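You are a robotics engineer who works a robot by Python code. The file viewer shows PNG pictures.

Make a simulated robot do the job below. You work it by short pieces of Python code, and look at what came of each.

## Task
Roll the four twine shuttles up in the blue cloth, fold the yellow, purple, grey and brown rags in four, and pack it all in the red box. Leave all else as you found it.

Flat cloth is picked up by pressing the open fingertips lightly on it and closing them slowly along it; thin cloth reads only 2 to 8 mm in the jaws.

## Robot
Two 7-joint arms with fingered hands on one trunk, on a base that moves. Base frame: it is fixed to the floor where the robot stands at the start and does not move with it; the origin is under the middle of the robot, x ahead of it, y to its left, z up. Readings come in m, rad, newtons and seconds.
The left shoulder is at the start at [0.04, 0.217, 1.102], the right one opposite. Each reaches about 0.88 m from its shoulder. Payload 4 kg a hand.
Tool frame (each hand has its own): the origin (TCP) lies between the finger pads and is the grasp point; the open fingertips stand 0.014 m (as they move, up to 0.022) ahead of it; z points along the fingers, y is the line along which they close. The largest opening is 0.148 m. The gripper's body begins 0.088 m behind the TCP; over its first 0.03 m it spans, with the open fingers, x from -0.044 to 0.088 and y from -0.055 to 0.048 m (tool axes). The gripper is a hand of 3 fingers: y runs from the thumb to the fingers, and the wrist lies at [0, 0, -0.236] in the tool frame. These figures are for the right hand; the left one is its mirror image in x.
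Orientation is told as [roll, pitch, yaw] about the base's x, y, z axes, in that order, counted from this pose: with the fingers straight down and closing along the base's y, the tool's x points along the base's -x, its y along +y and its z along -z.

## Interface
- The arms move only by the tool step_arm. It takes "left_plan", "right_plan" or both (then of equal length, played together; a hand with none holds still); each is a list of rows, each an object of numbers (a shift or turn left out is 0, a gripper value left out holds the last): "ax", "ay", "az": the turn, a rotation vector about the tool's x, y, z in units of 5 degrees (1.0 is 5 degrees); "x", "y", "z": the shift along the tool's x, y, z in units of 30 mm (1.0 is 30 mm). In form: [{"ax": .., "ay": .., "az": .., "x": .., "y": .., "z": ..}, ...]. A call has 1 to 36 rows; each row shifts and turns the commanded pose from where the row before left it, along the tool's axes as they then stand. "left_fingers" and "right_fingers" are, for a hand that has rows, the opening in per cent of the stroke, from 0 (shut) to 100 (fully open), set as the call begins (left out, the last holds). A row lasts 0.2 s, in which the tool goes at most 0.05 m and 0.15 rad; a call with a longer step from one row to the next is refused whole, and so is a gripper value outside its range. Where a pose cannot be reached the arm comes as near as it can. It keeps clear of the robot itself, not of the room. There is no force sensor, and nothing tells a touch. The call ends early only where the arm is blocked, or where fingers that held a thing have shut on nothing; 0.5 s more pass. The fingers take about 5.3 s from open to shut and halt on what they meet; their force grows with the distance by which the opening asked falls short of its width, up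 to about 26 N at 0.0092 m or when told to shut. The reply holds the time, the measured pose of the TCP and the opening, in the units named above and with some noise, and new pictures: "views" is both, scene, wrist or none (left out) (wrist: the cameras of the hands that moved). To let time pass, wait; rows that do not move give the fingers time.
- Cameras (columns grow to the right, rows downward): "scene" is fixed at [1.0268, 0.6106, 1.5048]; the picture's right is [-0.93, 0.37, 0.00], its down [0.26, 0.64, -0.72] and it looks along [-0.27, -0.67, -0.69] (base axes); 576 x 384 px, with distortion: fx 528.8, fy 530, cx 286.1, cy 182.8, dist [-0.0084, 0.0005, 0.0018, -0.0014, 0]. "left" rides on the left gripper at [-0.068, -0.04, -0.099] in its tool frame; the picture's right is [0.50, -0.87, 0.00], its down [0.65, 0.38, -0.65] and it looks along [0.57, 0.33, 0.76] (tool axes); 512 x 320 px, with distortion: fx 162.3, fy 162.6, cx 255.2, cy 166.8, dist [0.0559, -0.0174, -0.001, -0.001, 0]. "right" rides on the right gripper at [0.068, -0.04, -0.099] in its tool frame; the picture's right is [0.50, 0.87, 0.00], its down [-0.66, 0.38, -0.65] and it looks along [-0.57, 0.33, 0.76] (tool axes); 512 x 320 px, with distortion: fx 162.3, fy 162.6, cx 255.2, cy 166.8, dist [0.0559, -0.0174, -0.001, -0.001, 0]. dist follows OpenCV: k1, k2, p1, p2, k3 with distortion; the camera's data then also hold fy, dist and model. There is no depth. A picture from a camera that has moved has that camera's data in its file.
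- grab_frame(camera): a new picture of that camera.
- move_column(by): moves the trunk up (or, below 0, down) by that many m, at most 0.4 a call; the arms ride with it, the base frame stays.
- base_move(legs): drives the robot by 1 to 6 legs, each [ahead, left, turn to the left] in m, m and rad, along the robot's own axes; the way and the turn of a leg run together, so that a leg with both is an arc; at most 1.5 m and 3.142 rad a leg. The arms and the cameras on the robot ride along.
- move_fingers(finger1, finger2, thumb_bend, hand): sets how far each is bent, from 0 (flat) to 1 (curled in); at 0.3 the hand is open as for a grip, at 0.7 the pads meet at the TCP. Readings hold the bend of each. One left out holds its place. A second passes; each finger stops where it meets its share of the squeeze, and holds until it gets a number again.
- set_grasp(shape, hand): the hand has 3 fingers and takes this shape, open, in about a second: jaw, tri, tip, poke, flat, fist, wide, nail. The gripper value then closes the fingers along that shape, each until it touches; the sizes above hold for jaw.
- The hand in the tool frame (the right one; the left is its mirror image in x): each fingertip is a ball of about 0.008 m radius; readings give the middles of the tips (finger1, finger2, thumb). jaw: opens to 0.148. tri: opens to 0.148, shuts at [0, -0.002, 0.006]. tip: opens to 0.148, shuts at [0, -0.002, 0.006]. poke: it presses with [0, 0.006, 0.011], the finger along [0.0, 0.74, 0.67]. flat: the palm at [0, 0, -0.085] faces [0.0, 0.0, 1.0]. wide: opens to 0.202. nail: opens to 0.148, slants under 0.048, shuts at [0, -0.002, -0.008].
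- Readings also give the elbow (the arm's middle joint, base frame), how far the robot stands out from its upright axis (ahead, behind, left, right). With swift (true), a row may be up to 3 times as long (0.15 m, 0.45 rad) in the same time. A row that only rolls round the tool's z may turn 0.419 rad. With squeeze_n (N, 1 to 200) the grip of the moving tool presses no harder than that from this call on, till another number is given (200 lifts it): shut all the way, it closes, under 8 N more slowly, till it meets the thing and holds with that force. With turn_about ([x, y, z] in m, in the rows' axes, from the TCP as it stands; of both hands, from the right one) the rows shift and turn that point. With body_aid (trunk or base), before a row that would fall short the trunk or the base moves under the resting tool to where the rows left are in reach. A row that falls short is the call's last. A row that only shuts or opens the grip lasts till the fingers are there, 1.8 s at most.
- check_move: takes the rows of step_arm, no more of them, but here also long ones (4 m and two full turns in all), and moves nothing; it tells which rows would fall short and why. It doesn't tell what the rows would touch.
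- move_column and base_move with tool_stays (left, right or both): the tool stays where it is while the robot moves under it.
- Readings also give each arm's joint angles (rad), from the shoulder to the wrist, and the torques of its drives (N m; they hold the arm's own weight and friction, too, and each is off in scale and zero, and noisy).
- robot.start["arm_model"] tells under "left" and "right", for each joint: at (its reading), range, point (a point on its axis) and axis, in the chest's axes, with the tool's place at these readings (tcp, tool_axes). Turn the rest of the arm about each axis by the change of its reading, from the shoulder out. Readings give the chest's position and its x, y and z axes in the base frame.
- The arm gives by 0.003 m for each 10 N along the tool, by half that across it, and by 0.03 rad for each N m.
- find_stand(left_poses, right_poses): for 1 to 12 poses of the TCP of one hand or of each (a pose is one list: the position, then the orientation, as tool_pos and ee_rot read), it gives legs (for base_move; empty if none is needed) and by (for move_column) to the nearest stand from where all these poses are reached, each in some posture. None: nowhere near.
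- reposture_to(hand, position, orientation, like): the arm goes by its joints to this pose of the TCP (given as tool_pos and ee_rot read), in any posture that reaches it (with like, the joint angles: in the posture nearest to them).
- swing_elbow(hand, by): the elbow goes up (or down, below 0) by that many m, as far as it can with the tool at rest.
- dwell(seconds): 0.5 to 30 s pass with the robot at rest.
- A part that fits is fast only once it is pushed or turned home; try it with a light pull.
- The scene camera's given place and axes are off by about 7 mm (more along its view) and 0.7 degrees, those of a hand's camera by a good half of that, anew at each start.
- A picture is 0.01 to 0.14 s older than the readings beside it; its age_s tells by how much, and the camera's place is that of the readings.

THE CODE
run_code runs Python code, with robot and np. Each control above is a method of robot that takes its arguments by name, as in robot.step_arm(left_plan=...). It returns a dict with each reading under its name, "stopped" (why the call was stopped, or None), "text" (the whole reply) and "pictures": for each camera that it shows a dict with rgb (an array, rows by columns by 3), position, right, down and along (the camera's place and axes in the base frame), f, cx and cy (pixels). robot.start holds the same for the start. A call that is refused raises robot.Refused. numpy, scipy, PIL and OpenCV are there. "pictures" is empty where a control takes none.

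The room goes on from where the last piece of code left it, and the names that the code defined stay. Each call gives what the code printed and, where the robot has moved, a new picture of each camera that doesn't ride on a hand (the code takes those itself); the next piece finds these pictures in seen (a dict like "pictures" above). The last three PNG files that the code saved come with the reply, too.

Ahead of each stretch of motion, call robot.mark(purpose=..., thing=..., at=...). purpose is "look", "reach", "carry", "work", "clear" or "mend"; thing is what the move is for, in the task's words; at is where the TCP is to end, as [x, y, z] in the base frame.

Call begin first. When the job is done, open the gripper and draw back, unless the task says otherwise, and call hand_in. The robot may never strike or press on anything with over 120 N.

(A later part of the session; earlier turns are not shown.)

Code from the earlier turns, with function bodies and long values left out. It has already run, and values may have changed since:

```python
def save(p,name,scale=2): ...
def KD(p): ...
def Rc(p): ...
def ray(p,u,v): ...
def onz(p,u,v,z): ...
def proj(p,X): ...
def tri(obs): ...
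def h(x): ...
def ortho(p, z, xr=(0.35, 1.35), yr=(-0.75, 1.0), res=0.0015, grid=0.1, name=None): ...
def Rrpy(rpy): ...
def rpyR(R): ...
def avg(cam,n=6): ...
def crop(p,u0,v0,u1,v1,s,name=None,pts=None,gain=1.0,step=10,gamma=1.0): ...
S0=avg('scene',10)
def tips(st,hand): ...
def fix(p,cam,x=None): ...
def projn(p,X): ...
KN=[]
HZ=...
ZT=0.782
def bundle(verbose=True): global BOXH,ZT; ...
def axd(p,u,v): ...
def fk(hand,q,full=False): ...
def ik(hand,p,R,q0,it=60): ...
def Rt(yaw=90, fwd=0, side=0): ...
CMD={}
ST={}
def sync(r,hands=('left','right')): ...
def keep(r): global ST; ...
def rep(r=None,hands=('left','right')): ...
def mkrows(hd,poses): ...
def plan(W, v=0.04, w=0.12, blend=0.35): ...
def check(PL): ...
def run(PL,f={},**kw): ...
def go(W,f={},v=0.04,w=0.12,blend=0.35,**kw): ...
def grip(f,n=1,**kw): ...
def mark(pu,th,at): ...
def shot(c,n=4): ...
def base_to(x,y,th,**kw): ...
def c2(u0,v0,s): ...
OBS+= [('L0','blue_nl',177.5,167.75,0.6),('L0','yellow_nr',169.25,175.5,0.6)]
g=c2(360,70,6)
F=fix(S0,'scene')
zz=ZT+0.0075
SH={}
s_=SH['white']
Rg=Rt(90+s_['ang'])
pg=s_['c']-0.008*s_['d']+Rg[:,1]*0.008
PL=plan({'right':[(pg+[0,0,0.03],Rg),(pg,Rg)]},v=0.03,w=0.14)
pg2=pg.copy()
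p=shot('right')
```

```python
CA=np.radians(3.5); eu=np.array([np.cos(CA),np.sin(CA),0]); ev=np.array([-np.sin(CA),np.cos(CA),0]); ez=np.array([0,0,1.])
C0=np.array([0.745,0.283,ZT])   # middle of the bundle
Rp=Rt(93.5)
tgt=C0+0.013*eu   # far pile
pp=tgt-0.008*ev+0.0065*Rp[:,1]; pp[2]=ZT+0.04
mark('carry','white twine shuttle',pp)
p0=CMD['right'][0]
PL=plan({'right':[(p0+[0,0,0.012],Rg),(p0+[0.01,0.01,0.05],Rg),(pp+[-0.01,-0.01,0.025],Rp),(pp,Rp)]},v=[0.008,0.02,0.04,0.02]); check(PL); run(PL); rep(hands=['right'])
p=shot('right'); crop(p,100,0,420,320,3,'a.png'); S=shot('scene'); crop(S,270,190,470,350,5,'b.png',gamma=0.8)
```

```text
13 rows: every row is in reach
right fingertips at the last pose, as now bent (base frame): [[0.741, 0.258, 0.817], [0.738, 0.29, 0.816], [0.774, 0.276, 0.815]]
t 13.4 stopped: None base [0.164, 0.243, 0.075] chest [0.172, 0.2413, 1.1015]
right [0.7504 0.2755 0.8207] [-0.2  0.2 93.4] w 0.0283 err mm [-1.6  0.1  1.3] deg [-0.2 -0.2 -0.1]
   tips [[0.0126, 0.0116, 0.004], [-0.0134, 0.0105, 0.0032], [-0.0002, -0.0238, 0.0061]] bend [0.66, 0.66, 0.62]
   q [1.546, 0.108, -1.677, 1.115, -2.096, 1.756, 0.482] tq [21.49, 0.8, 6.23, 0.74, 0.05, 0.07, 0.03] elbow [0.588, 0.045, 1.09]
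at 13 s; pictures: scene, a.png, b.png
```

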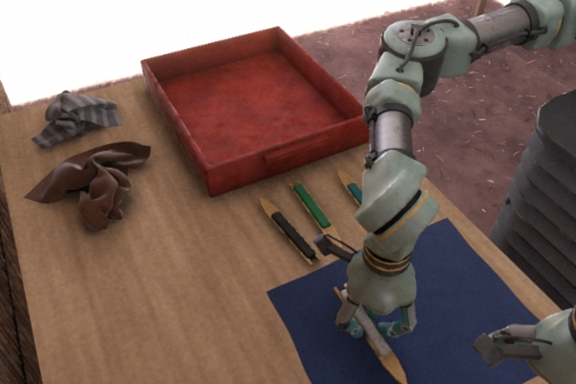

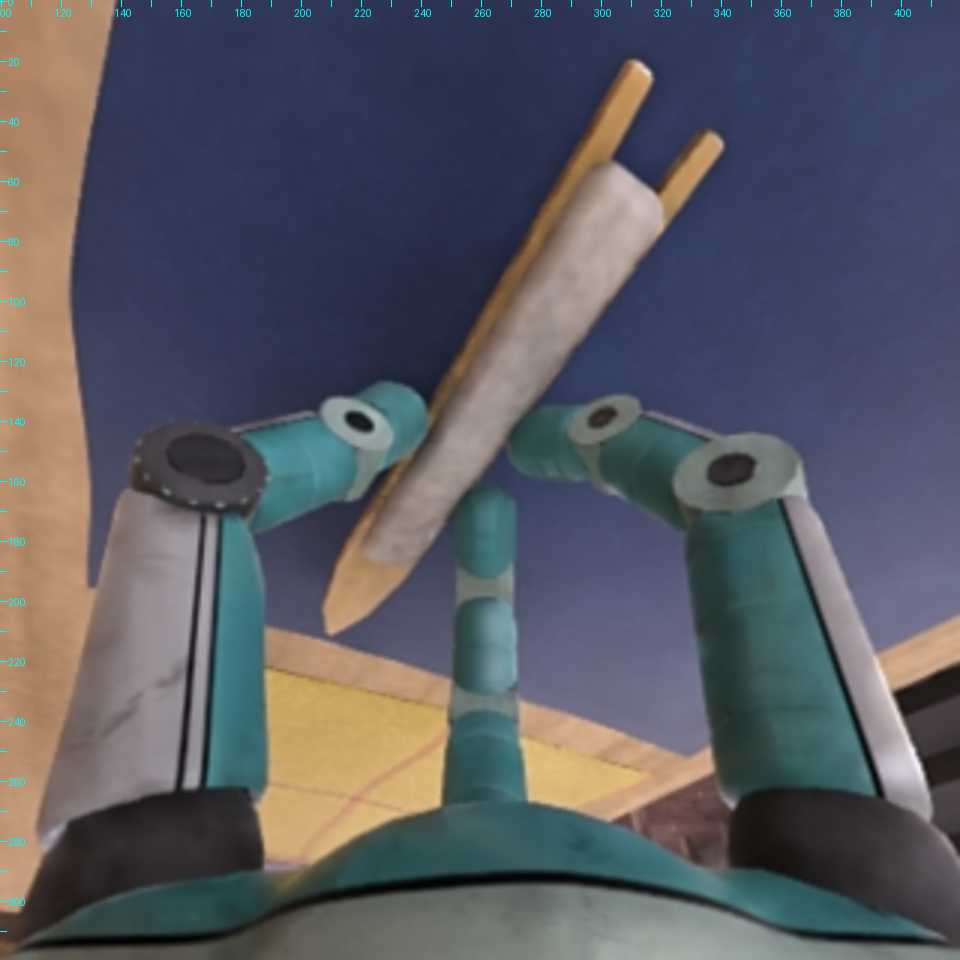

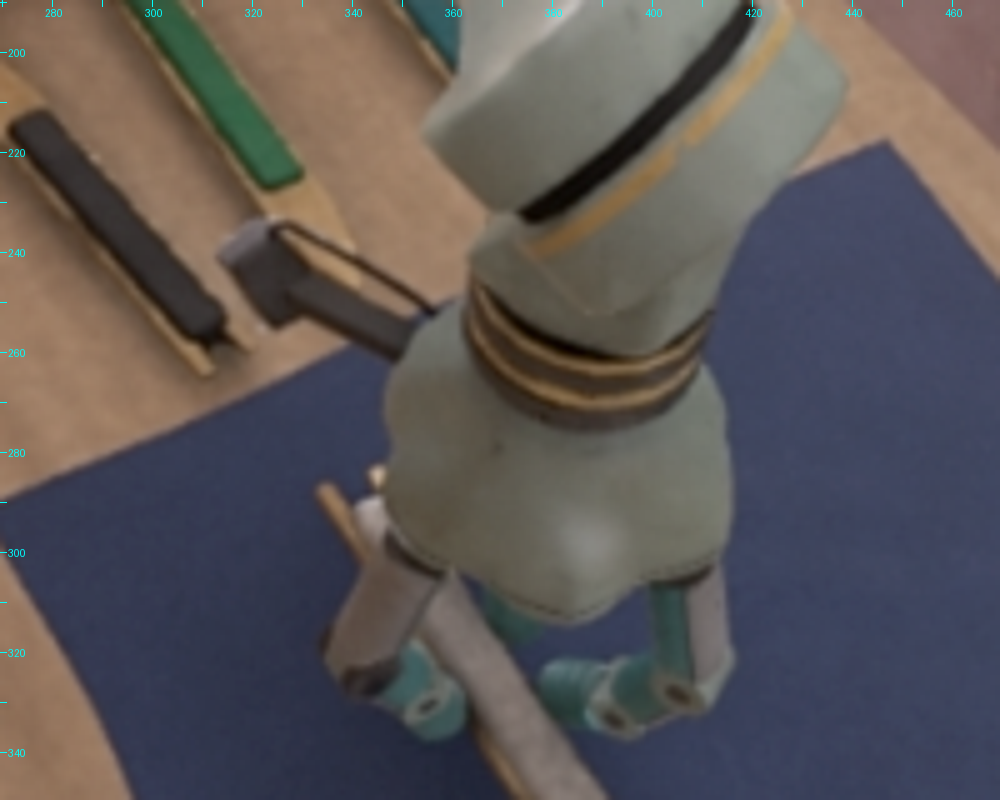

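```python
pp2=pp.copy(); pp2[2]=ZT+0.0175; pp2[0]+=0.0015
mark('carry','white twine shuttle',pp2)
go({'right':[(pp2,Rp)]},v=0.008); rep(hands=['right'])
mark('clear','white twine shuttle',pp2+[0,0,0.04])
grip({'right':37})
def over(n):
    s=SH[n]; R=Rt(90+s['ang']); p=s['c']-0.008*s['d']+R[:,1]*0.0085+[0.0008,0.001,0]; p[2]=ZT+0.0145; return p,R
pg,Rg=over('teal')
mark('reach','teal twine shuttle',pg)
go({'right':[(pp2+[0,0,0.025],Rp),(pp2+[-0.015,-0.03,0.055],Rp),(pg+[0.005,0.02,0.055],Rg),(pg+[0,0,0.03],Rg)]},v=[0.015,0.03,0.045,0.025]); rep(hands=['right'])
s_=SH['teal']
p=shot('right'); crop(p,100,0,420,320,3,'a.png',pts=proj(p,[s_['c']+k*s_['d'] for k in (-.09,0,.09)]))
S=shot('scene'); ortho(S,ZT+0.009,xr=(0.6,0.9),yr=(0.1,0.45),res=0.0004,grid=0.05,name='b.png')
```

```text
t 14.4 stopped: None base [0.164, 0.243, 0.075] chest [0.1719, 0.2412, 1.1015]
right [0.7526 0.275  0.7992] [-0.2  0.2 93.4] w 0.0283 err mm [-0.9 -0.4  2.3] deg [-0.2 -0.2 -0.1]
   tips [[0.0126, 0.0116, 0.004], [-0.0134, 0.0105, 0.0032], [-0.0002, -0.0238, 0.0061]] bend [0.66, 0.66, 0.62]
   q [1.508, 0.099, -1.684, 1.087, -2.105, 1.723, 0.482] tq [19.47, -0.27, 5.69, 0.67, -0.04, -0.12, -0.04] elbow [0.587, 0.0479, 1.076]
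t 18.9 stopped: None base [0.164, 0.243, 0.075] chest [0.1714, 0.2398, 1.1015]
right [0.6208 0.0288 0.8245] [-0.2  0.2 91.8] w 0.0539 err mm [-1.4 -0.7  0.6] deg [-0.2 -0.2  0.2]
   tips [[0.0308, 0.0175, 0.0056], [-0.0299, 0.0173, 0.0061], [-0.0002, -0.0347, 0.0057]] bend [0.55, 0.55, 0.55]
   q [1.578, 0.892, -1.716, 2.04, -2.173, 1.738, 0.661] tq [14.72, -0.16, 7.02, 0.72, 0.0, 0.0, 0.02] elbow [0.494, -0.219, 1.1]
at 19 s; pictures: scene, a.png, b.png
```

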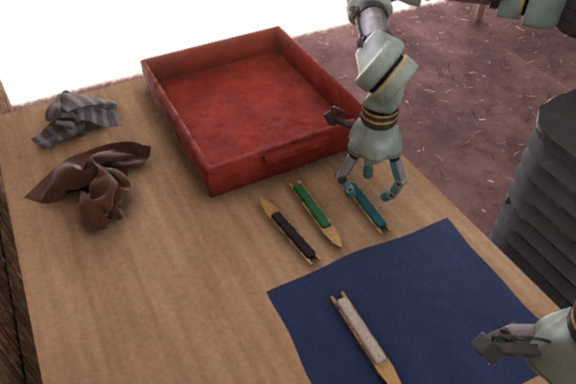

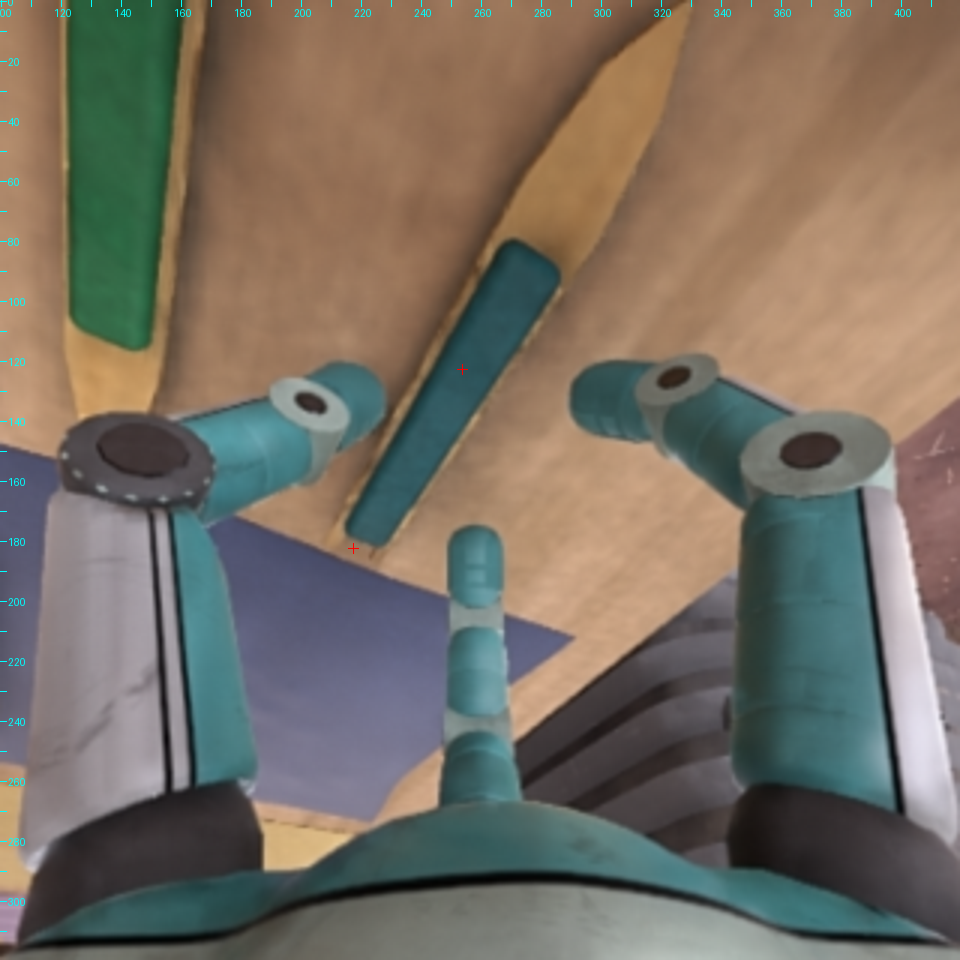

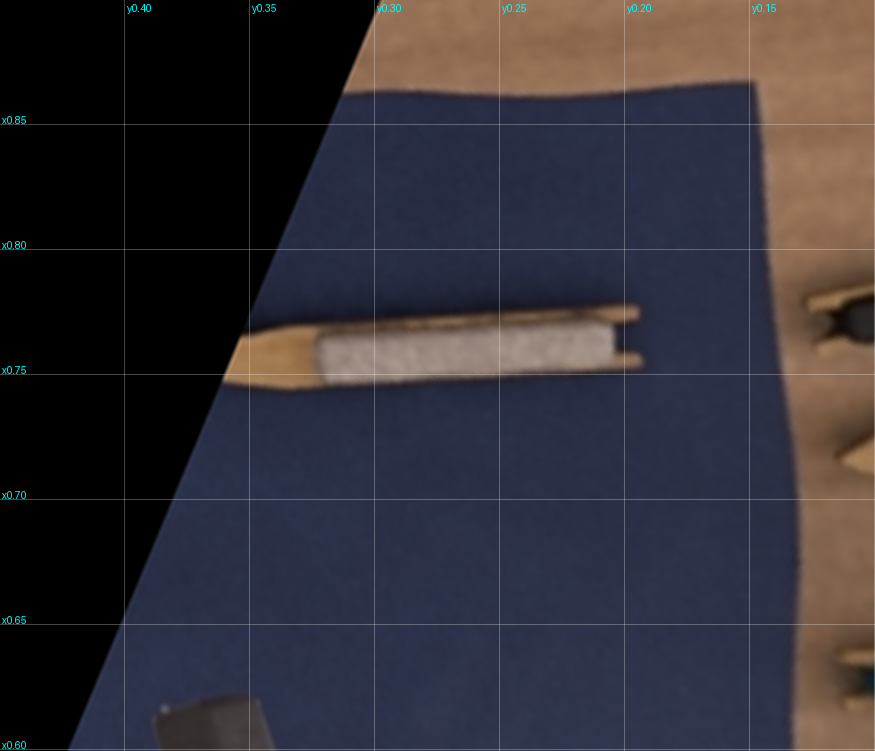

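```python
go({'right':[(pg+[0,0,0.01],Rg),(pg,Rg)]},v=[0.02,0.007])
grip({'right':0},squeeze_n=5); rep(hands=['right'])
Rp=Rt(93.2,15)
hold=np.array([0,-0.0068,0.006])  # shuttle's middle in the tool frame
tg=np.array([0.7325,0.283,ZT+0.0205])+0.008*ev
pp=tg-Rp@hold+[0.0012,0,-0.0015]
mark('carry','teal twine shuttle',pp)
p0=CMD['right'][0]
PL=plan({'right':[(p0+[0,0,0.012],Rg),(p0+[0.005,0.01,0.05],Rg),(pp+[-0.01,-0.015,0.04],Rp),(pp+[0,0,0.015],Rp)]},v=[0.008,0.02,0.04,0.015]); check(PL); run(PL); rep(hands=['right'])
p=shot('right'); crop(p,100,0,420,320,3,'a.png'); S=shot('scene'); crop(S,290,230,490,384,5,'b.png',gamma=0.8)
```

```text
t 22.0 stopped: None base [0.164, 0.243, 0.075] chest [0.1711, 0.2397, 1.1015]
right [0.6215 0.0288 0.7952] [-0.4  0.2 91.7] w 0.0308 err mm [-0.7 -0.7  1.3] deg [-0.2 -0.4  0.1]
   tips [[0.0181, 0.0117, 0.0053], [-0.0176, 0.0131, 0.0052], [0.001, -0.0241, 0.0057]] bend [0.63, 0.63, 0.62]
   q [1.513, 0.885, -1.728, 2.025, -2.217, 1.686, 0.688] tq [13.01, 0.85, 6.09, 1.99, 0.35, -0.01, -0.01] elbow [0.495, -0.218, 1.083]
12 rows: every row is in reach
right fingertips at the last pose, as now bent (base frame): [[0.714, 0.272, 0.811], [0.711, 0.307, 0.81], [0.748, 0.292, 0.819]]
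t 25.7 stopped: None base [0.164, 0.243, 0.075] chest [0.1718, 0.2411, 1.1015]
right [0.7236 0.2901 0.8184] [-15.2   1.   93.1] w 0.0308 err mm [-1.5 -0.5  0.9] deg [-0.1 -0.2  0. ]
   tips [[0.0173, 0.0123, 0.0047], [-0.0182, 0.0122, 0.0056], [0.001, -0.0241, 0.0057]] bend [0.63, 0.63, 0.62]
   q [1.534, 0.173, -1.691, 1.525, -2.386, 1.693, 0.901] tq [20.33, 0.59, 7.29, 1.53, -0.14, -0.05, -0.03] elbow [0.588, 0.021, 1.086]
at 26 s; pictures: scene, a.png, b.png
```

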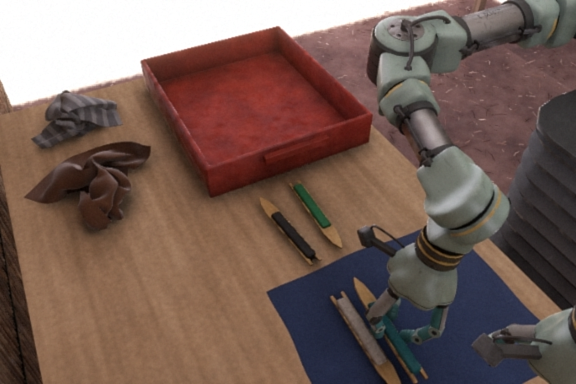

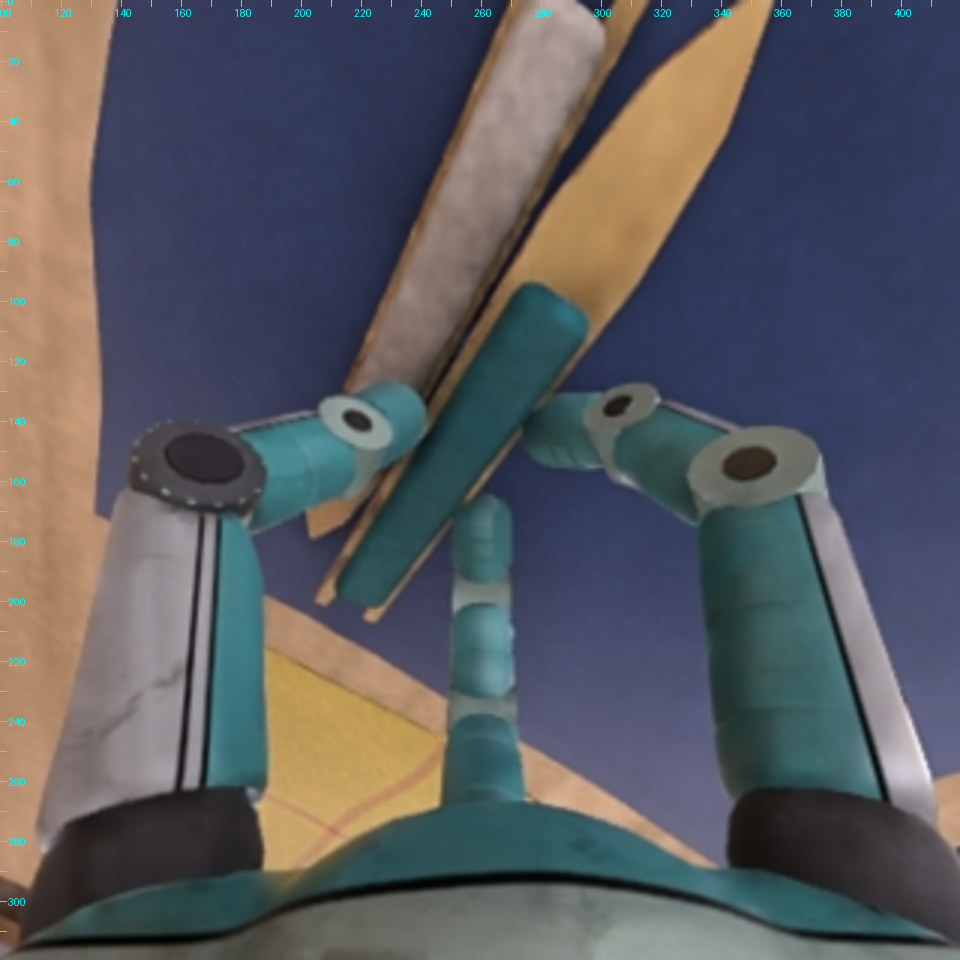

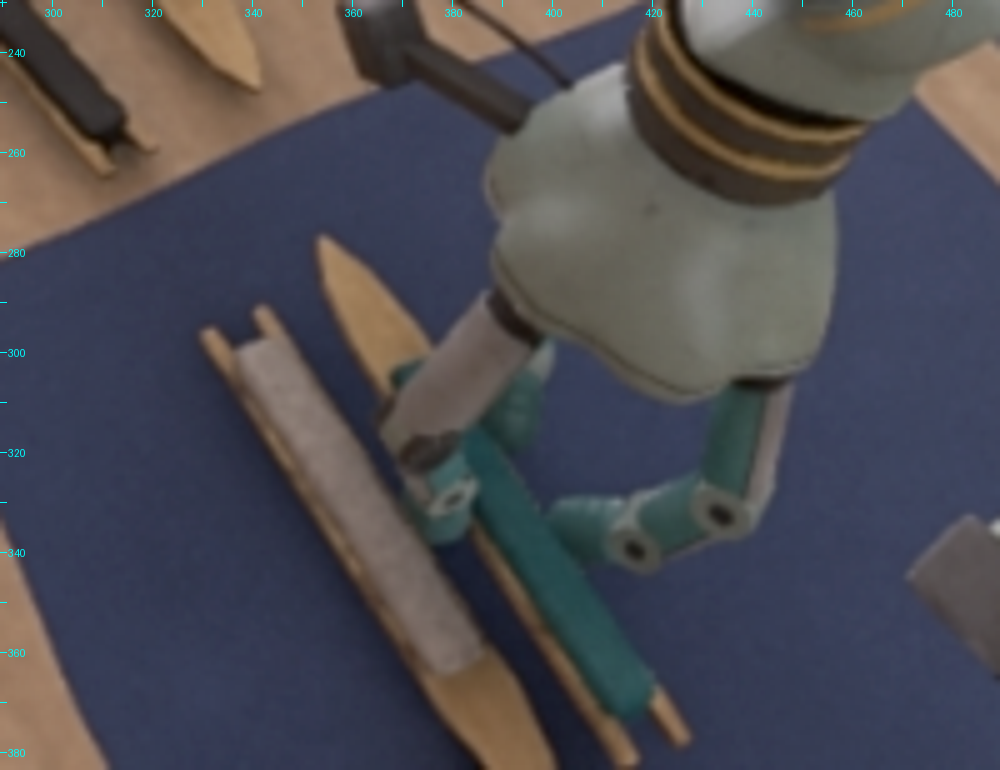

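```python
pp2=pp+[0.0015,0,-0.002]
mark('carry','teal twine shuttle',pp2)
go({'right':[(pp2,Rp)]},v=0.008); rep(hands=['right'])
mark('clear','teal twine shuttle',pp2+[0,0,0.04])
grip({'right':36})
pg,Rg=over('green'); pg[2]-=0.0005
mark('reach','green twine shuttle',pg)
go({'right':[(pp2+[-0.003,0,0.025],Rp),(pp2+[-0.01,-0.03,0.055],Rp),(pg+[0.0,0.02,0.055],Rg),(pg+[0,0,0.03],Rg)]},v=[0.015,0.03,0.045,0.025]); rep(hands=['right'])
s_=SH['green']
p=shot('right'); crop(p,100,0,420,320,3,'a.png',pts=proj(p,[s_['c']+k*s_['d'] for k in (-.09,0,.09)]))
S=shot('scene'); ortho(S,ZT+0.009,xr=(0.6,0.9),yr=(0.1,0.45),res=0.0004,grid=0.05,name='b.png')
```

```text
t 26.6 stopped: None base [0.164, 0.243, 0.075] chest [0.1716, 0.2411, 1.1016]
right [0.7251 0.2903 0.8036] [-15.3   0.9  93. ] w 0.0311 err mm [-1.5 -0.3  3.1] deg [-0.1 -0.3 -0.1]
   tips [[0.0173, 0.0123, 0.0047], [-0.0182, 0.0122, 0.0056], [0.001, -0.0241, 0.0057]] bend [0.63, 0.63, 0.62]
   q [1.508, 0.169, -1.7, 1.51, -2.403, 1.67, 0.908] tq [17.85, 0.34, 6.45, 1.43, -0.06, -0.2, 0.04] elbow [0.588, 0.022, 1.075]
t 31.2 stopped: None base [0.164, 0.243, 0.075] chest [0.1717, 0.2398, 1.1015]
right [0.7133 0.0157 0.8249] [-0.2  0.  93.7] w 0.0532 err mm [-1.2 -0.   1.5] deg [ 0.  -0.2 -0.2]
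   tips [[0.0297, 0.0171, 0.0061], [-0.0304, 0.0168, 0.0059], [0.0002, -0.0345, 0.0065]] bend [0.56, 0.56, 0.56]
   q [1.592, 0.782, -1.73, 1.642, -2.093, 1.705, 0.349] tq [17.33, -0.14, 7.33, 0.83, 0.01, -0.1, 0.0] elbow [0.519, -0.188, 1.104]
at 31 s; pictures: scene, a.png, b.png
```

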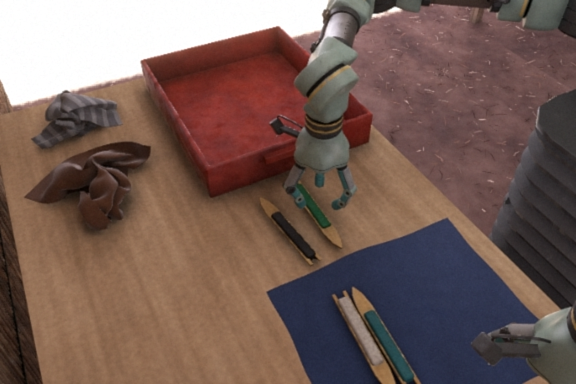

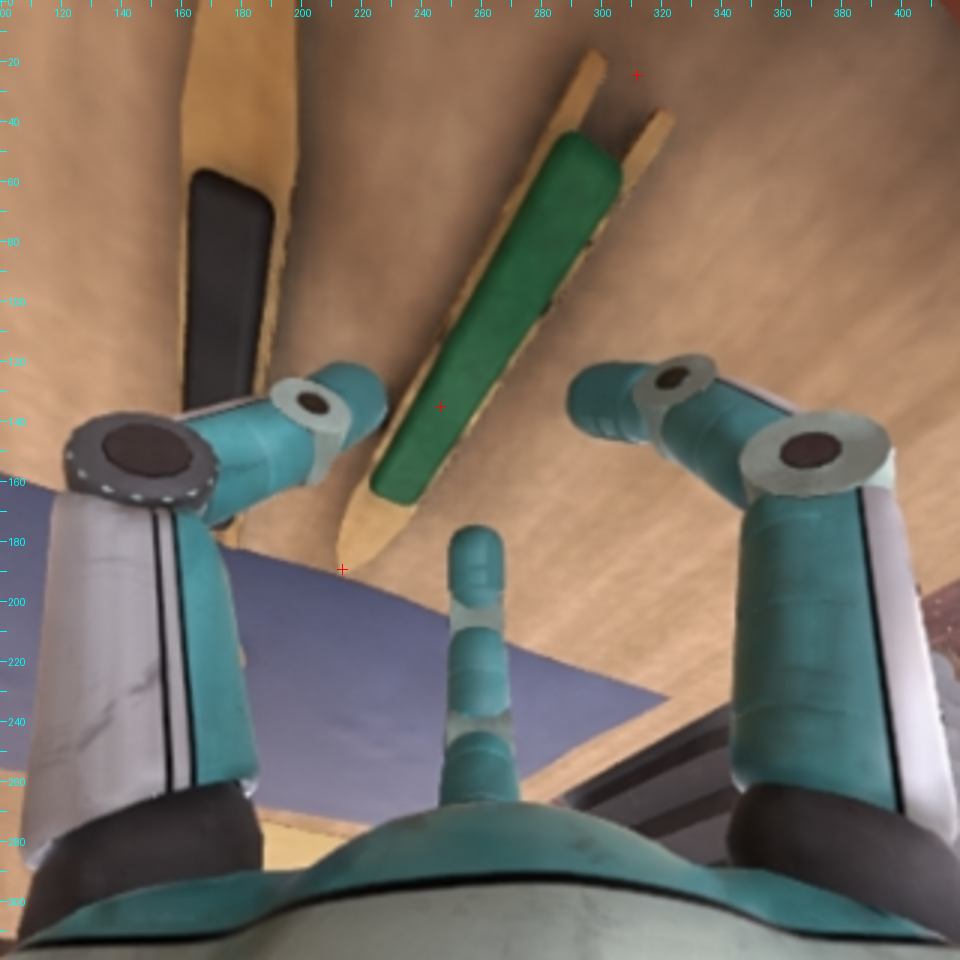

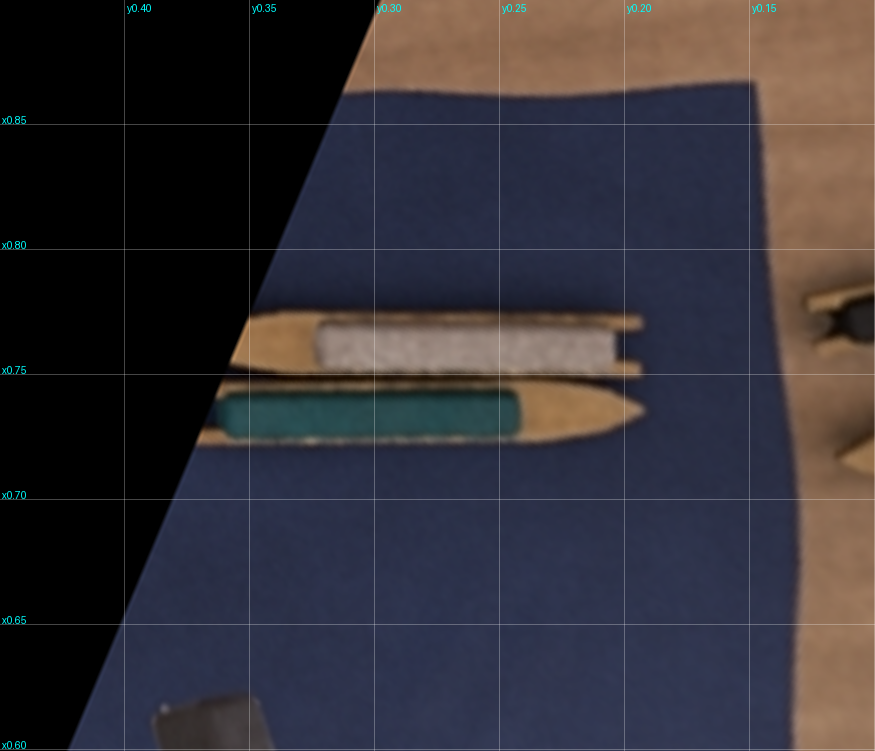

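```python
go({'right':[(pg+[0,0,0.01],Rg),(pg,Rg)]},v=[0.02,0.007])
grip({'right':0},squeeze_n=5); rep(hands=['right'])
Rp=Rt(90.8)
tg=np.array([0.7612,0.283-0.008,0])
pp=tg+0.0063*Rp[:,1]+[0.0013,0,0]; pp[2]=ZT+0.0145+0.017-0.0015
mark('carry','green twine shuttle',pp)
p0=CMD['right'][0]
PL=plan({'right':[(p0+[0,0,0.012],Rg),(p0+[0.0,0.01,0.055],Rg),(pp+[-0.003,-0.02,0.035],Rp),(pp+[0,0,0.012],Rp)]},v=[0.008,0.02,0.04,0.015]); run(PL); rep(hands=['right'])
p=shot('right'); crop(p,100,0,420,320,3,'a.png'); S=shot('scene'); crop(S,290,230,490,384,5,'b.png',gamma=0.8)
```

```text
t 34.4 stopped: None base [0.164, 0.243, 0.075] chest [0.1716, 0.2399, 1.1015]
right [0.7133 0.0158 0.7946] [-0.3  0.  93.8] w 0.0336 err mm [-1.2  0.1  1.2] deg [ 0.  -0.3 -0.1]
   tips [[0.0185, 0.0118, 0.0047], [-0.0177, 0.0124, 0.0046], [-0.0005, -0.0246, 0.0064]] bend [0.63, 0.63, 0.6]
   q [1.531, 0.775, -1.73, 1.627, -2.114, 1.649, 0.372] tq [17.52, 0.72, 6.95, 0.99, 0.07, 0.13, 0.0] elbow [0.521, -0.186, 1.086]
t 37.4 stopped: None base [0.164, 0.243, 0.075] chest [0.1721, 0.2414, 1.1015]
right [0.755  0.2761 0.822 ] [-0.2  0.2 90.8] w 0.0333 err mm [-1.2  1.2  0.6] deg [-0.2 -0.2  0. ]
   tips [[0.0174, 0.0113, 0.0055], [-0.019, 0.0112, 0.0048], [-0.0005, -0.0246, 0.0064]] bend [0.63, 0.63, 0.61]
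   q [1.553, 0.098, -1.691, 1.086, -2.075, 1.747, 0.511] tq [21.3, 0.3, 6.67, 0.54, 0.03, -0.03, -0.01] elbow [0.588, 0.048, 1.092]
at 37 s; pictures: scene, a.png, b.png
```

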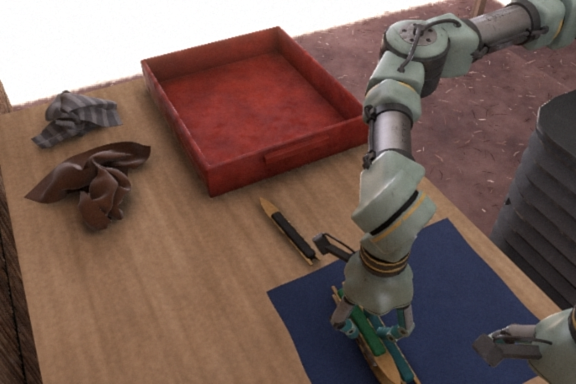

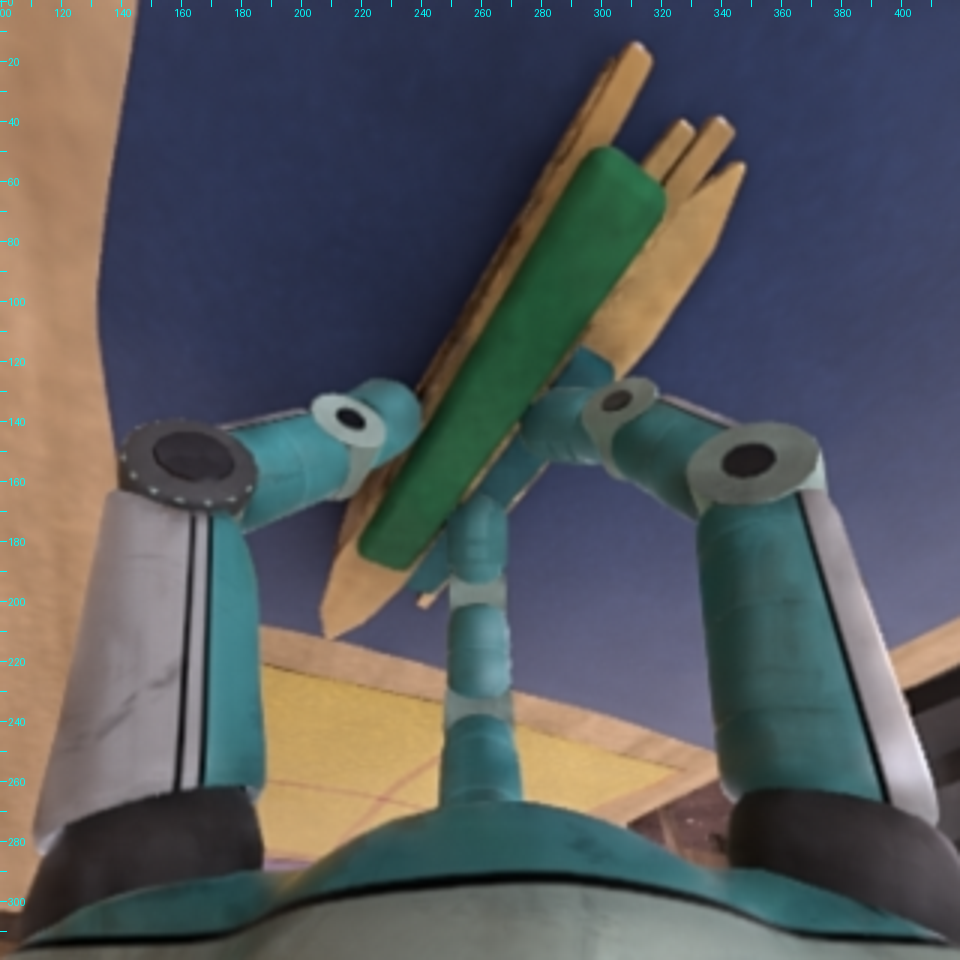

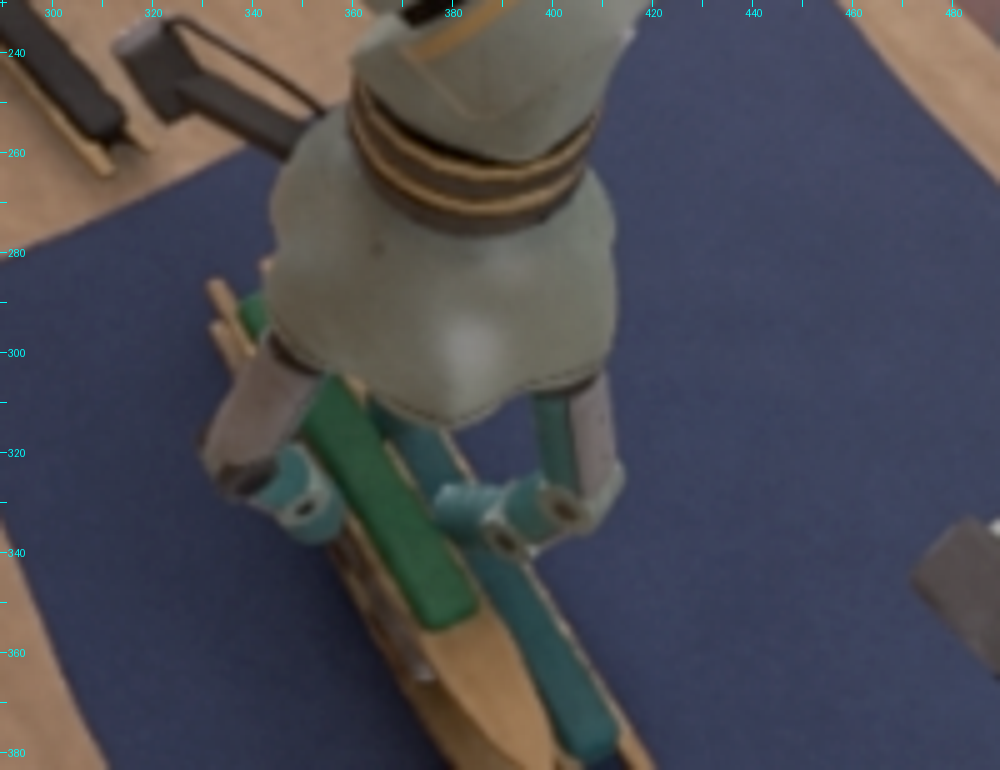

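```python
pp2=pp.copy(); pp2[2]=0.8102
mark('carry','green twine shuttle',pp2)
go({'right':[(pp2,Rp)]},v=0.006); rep(hands=['right'])
mark('clear','green twine shuttle',pp2+[0,0,0.04])
grip({'right':36})
pg,Rg=over('black'); pg[2]-=0.001; pg[0]+=0.0005
mark('reach','black twine shuttle',pg)
go({'right':[(pp2+[0,0,0.025],Rp),(pp2+[0,-0.03,0.045],Rp),(pg+[0.0,0.03,0.06],Rg),(pg+[0,0,0.03],Rg)]},v=[0.015,0.03,0.045,0.025]); rep(hands=['right'])
s_=SH['black']
p=shot('right'); crop(p,100,0,420,320,3,'a.png',pts=proj(p,[s_['c']+k*s_['d'] for k in (-.09,0,.09)]))
S=shot('scene'); crop(S,290,230,490,384,5,'b.png',gamma=0.8)
```

```text
t 39.0 stopped: None base [0.164, 0.243, 0.075] chest [0.1721, 0.2413, 1.1015]
right [0.7547 0.2745 0.8107] [-0.3  0.1 90.9] w 0.0333 err mm [-1.5 -0.4  0.5] deg [-0.1 -0.3  0.1]
   tips [[0.0174, 0.0113, 0.0055], [-0.019, 0.0112, 0.0048], [-0.0005, -0.0246, 0.0064]] bend [0.63, 0.63, 0.61]
   q [1.534, 0.101, -1.693, 1.091, -2.084, 1.726, 0.522] tq [20.79, 0.61, 6.39, 0.85, 0.02, -0.02, -0.01] elbow [0.588, 0.047, 1.085]
t 43.7 stopped: None base [0.164, 0.243, 0.075] chest [0.1719, 0.2401, 1.1015]
right [0.7763 0.0432 0.8243] [ -0.2   0.2 100.6] w 0.0532 err mm [-1.3  0.6  1.4] deg [-0.2 -0.3  0.1]
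   tips [[0.0303, 0.0177, 0.0061], [-0.0286, 0.0171, 0.0057], [-0.0007, -0.034, 0.0056]] bend [0.56, 0.56, 0.55]
   q [1.604, 0.595, -1.766, 1.311, -2.016, 1.681, 0.089] tq [20.19, 0.02, 6.87, 0.45, 0.06, 0.0, -0.01] elbow [0.554, -0.129, 1.107]
at 44 s; pictures: scene, a.png, b.png
```

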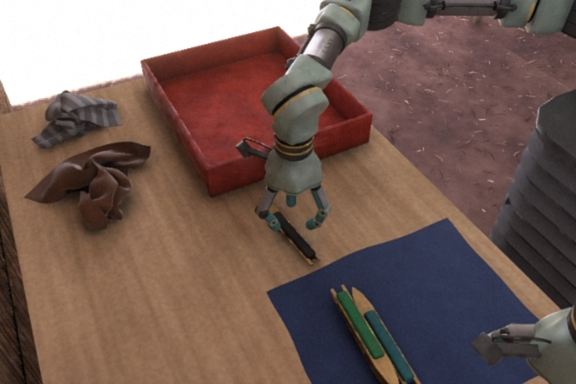

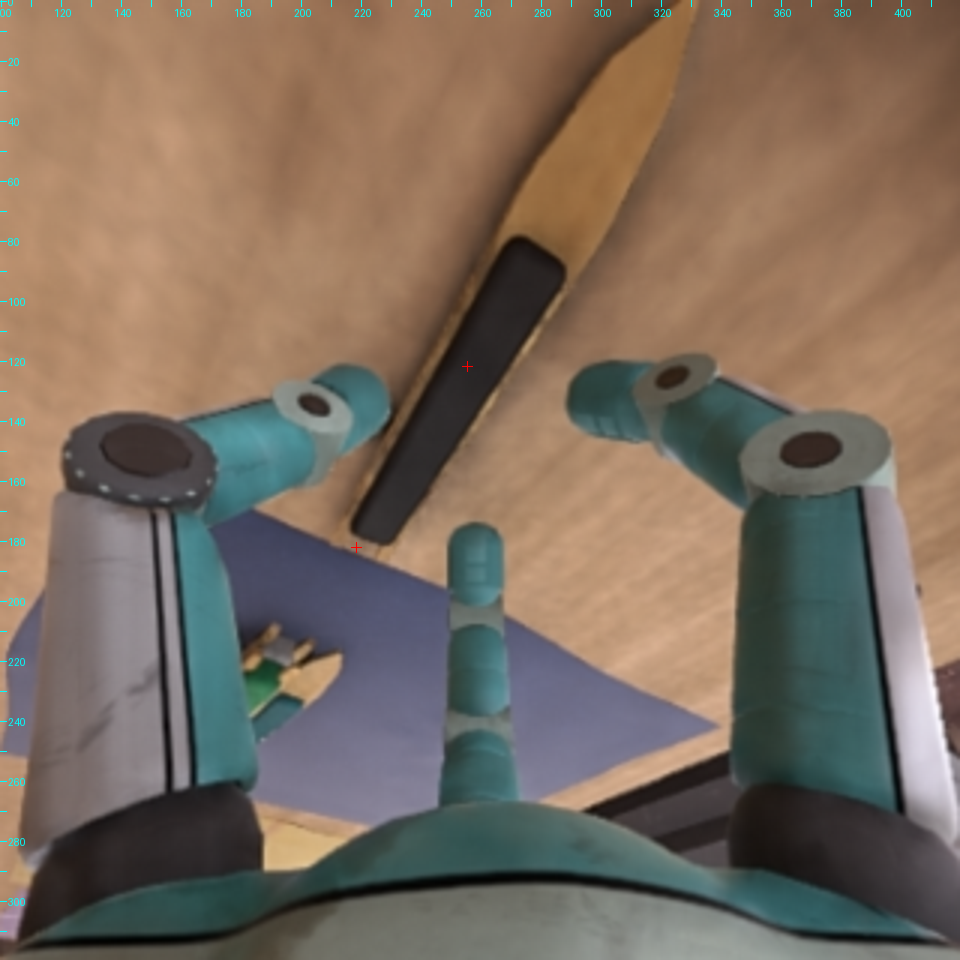

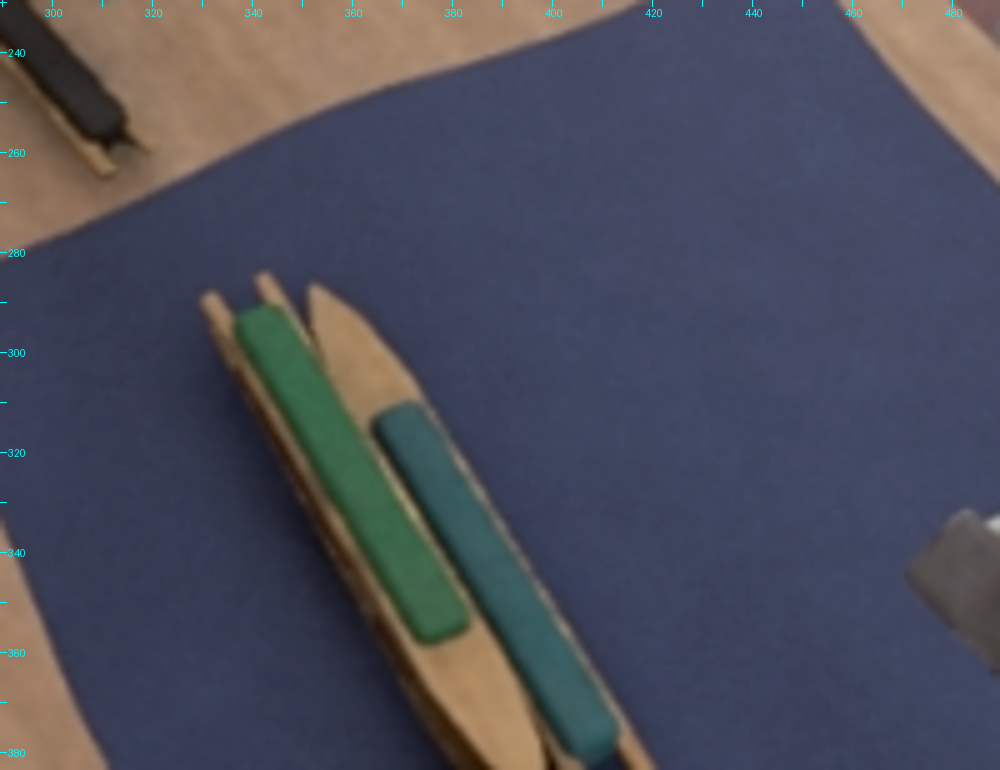

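```python
go({'right':[(pg+[0,0,0.01],Rg),(pg,Rg)]},v=[0.02,0.007])
grip({'right':0},squeeze_n=5); rep(hands=['right'])
Rp=Rt(90.6,16)
pp=np.array([0.7262+0.0013,0.2905,0.8192])
mark('carry','black twine shuttle',pp)
p0=CMD['right'][0]
PL=plan({'right':[(p0+[0,0,0.012],Rg),(p0+[-0.005,0.01,0.07],Rg),(pp+[-0.003,-0.02,0.04],Rp),(pp+[0,0,0.012],Rp),(pp,Rp)]},v=[0.008,0.025,0.04,0.015,0.006]); run(PL); rep(hands=['right'])
p=shot('right'); crop(p,100,0,420,320,3,'a.png'); S=shot('scene'); crop(S,290,230,490,384,5,'b.png',gamma=0.8)
```

```text
t 46.9 stopped: None base [0.164, 0.243, 0.075] chest [0.1716, 0.2403, 1.1015]
right [0.7764 0.043  0.7947] [ -0.3   0.1 100.7] w 0.0322 err mm [-1.2  0.4  1.8] deg [-0.1 -0.3  0.2]
   tips [[0.0168, 0.0123, 0.004], [-0.0171, 0.0115, 0.005], [0.0004, -0.0246, 0.006]] bend [0.64, 0.64, 0.61]
   q [1.546, 0.588, -1.763, 1.293, -2.028, 1.627, 0.106] tq [18.38, 1.45, 5.61, 0.25, 0.02, 0.15, 0.04] elbow [0.555, -0.127, 1.089]
t 50.3 stopped: None base [0.164, 0.243, 0.075] chest [0.1719, 0.2412, 1.1037]
right [0.7258 0.292  0.8203] [-16.    0.3  90.8] w 0.0318 err mm [-1.7  1.5  1.1] deg [-0.1  0.   0.2]
   tips [[0.0154, 0.0119, 0.0049], [-0.0171, 0.0115, 0.005], [0.0004, -0.0246, 0.006]] bend [0.64, 0.64, 0.61]
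   q [1.536, 0.169, -1.696, 1.524, -2.395, 1.684, 0.953] tq [19.59, 0.52, 7.48, 1.25, -0.22, -0.14, -0.01] elbow [0.588, 0.022, 1.088]
at 50 s; pictures: scene, a.png, b.png
```

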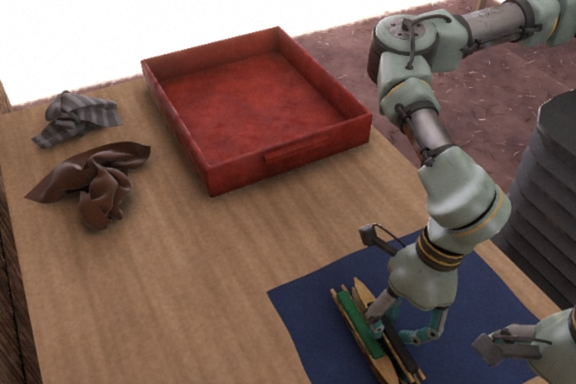

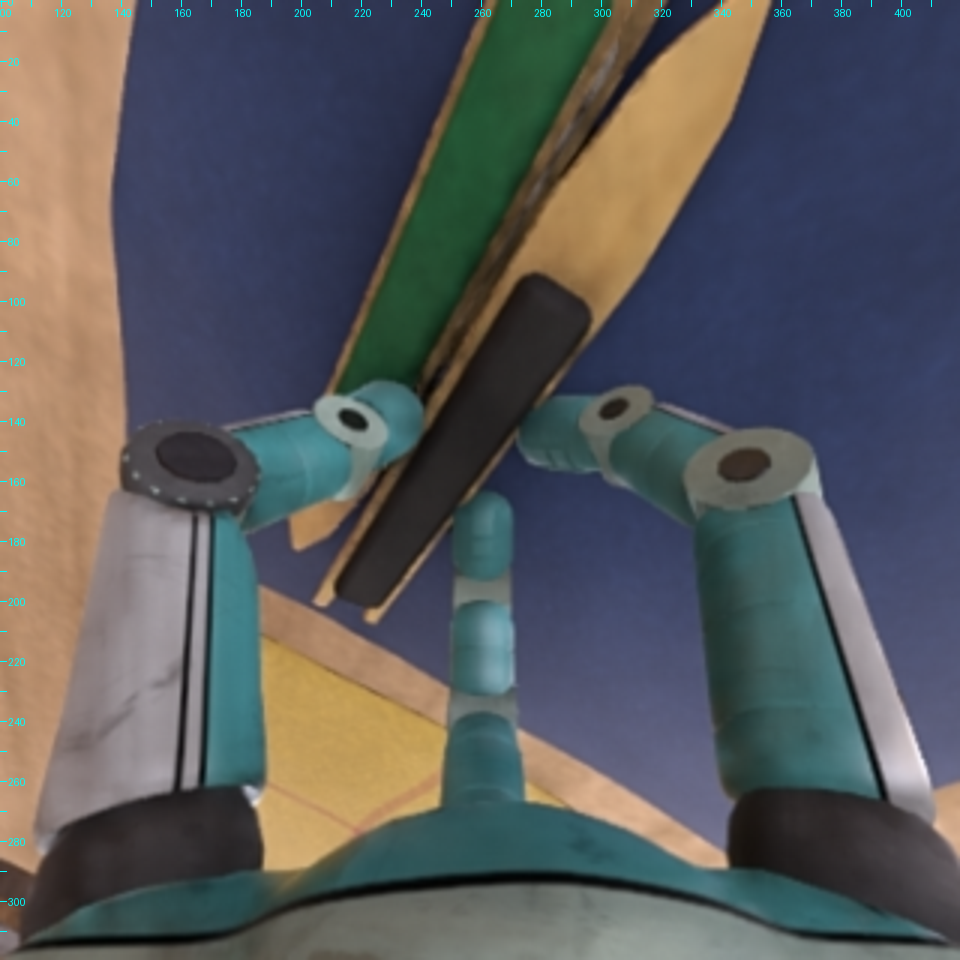

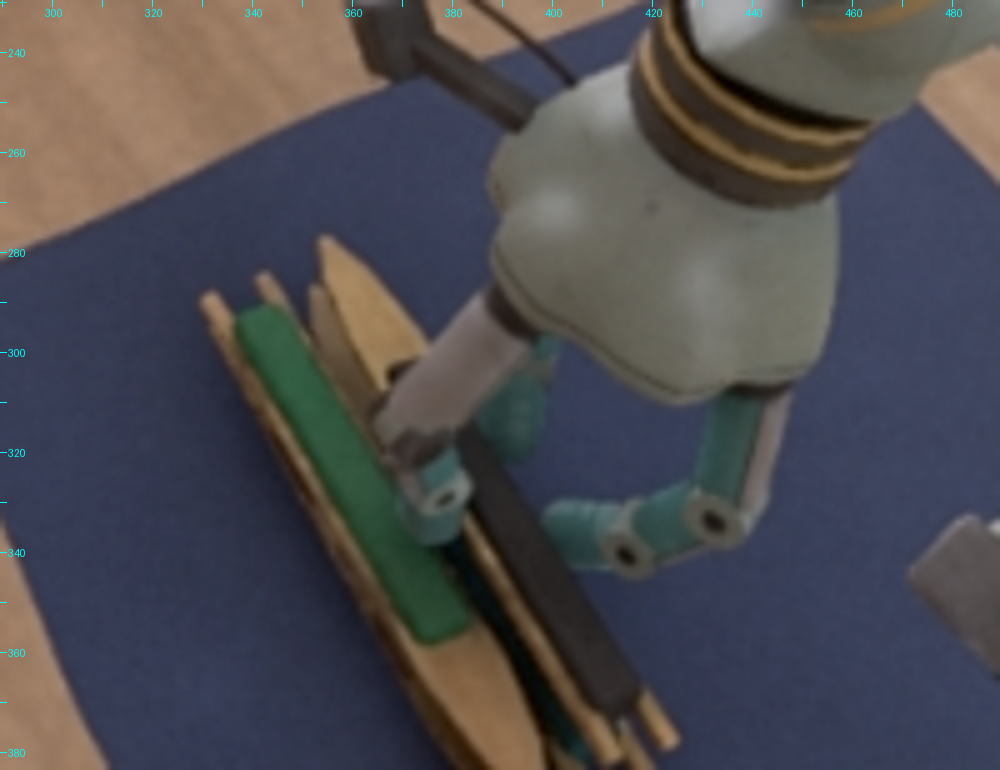

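```python
mark('clear','black twine shuttle',[0.76,0.22,0.88])
grip({'right':32})
Rf=Rt(91)
go({'right':[(pp+[-0.004,0,0.025],Rp),([0.76,0.21,0.885],Rf)]},v=[0.012,0.03])
mark('reach','blue cloth',[0.79,0.21,0.885])
base_to(0.195,0.252,0.07); rep()
S=shot('scene'); crop(S,290,230,490,384,5,'b.png',gamma=0.8)
p=shot('right'); save(p,'a.png')
```

```text
t 55.6 stopped: None base [0.1942, 0.2426, 0.069] chest [0.2018, 0.2492, 1.1037]
left [0.7083 0.4994 0.9385] [-0.1  0.1  4.2] w 0.148 err mm [0. 0. 0.] deg [0. 0. 0.]
   tips [[-0.0715, 0.0412, 0.005], [0.0713, 0.0412, 0.0056], [0.0003, -0.0815, 0.0067]] bend [0.3, 0.3, 0.3]
   q [1.78, 0.677, -1.665, 1.632, -2.042, 1.948, -1.255] tq [12.95, -0.48, 6.95, -1.51, 0.06, -0.13, 0.06] elbow [0.503, 0.693, 1.165]
right [0.7879 0.2161 0.8868] [-0.2 -0.1 90.6] w 0.0479 err mm [0. 0. 0.] deg [0. 0. 0.]
   tips [[0.0268, 0.0161, 0.0049], [-0.0269, 0.0155, 0.006], [0.0003, -0.0313, 0.0054]] bend [0.57, 0.57, 0.57]
   q [1.665, 0.274, -1.674, 1.246, -2.047, 1.838, 0.447] tq [20.35, 0.03, 6.52, 0.17, 0.15, -0.05, -0.05] elbow [0.614, -0.009, 1.135]
at 56 s; pictures: scene, b.png, a.png
```

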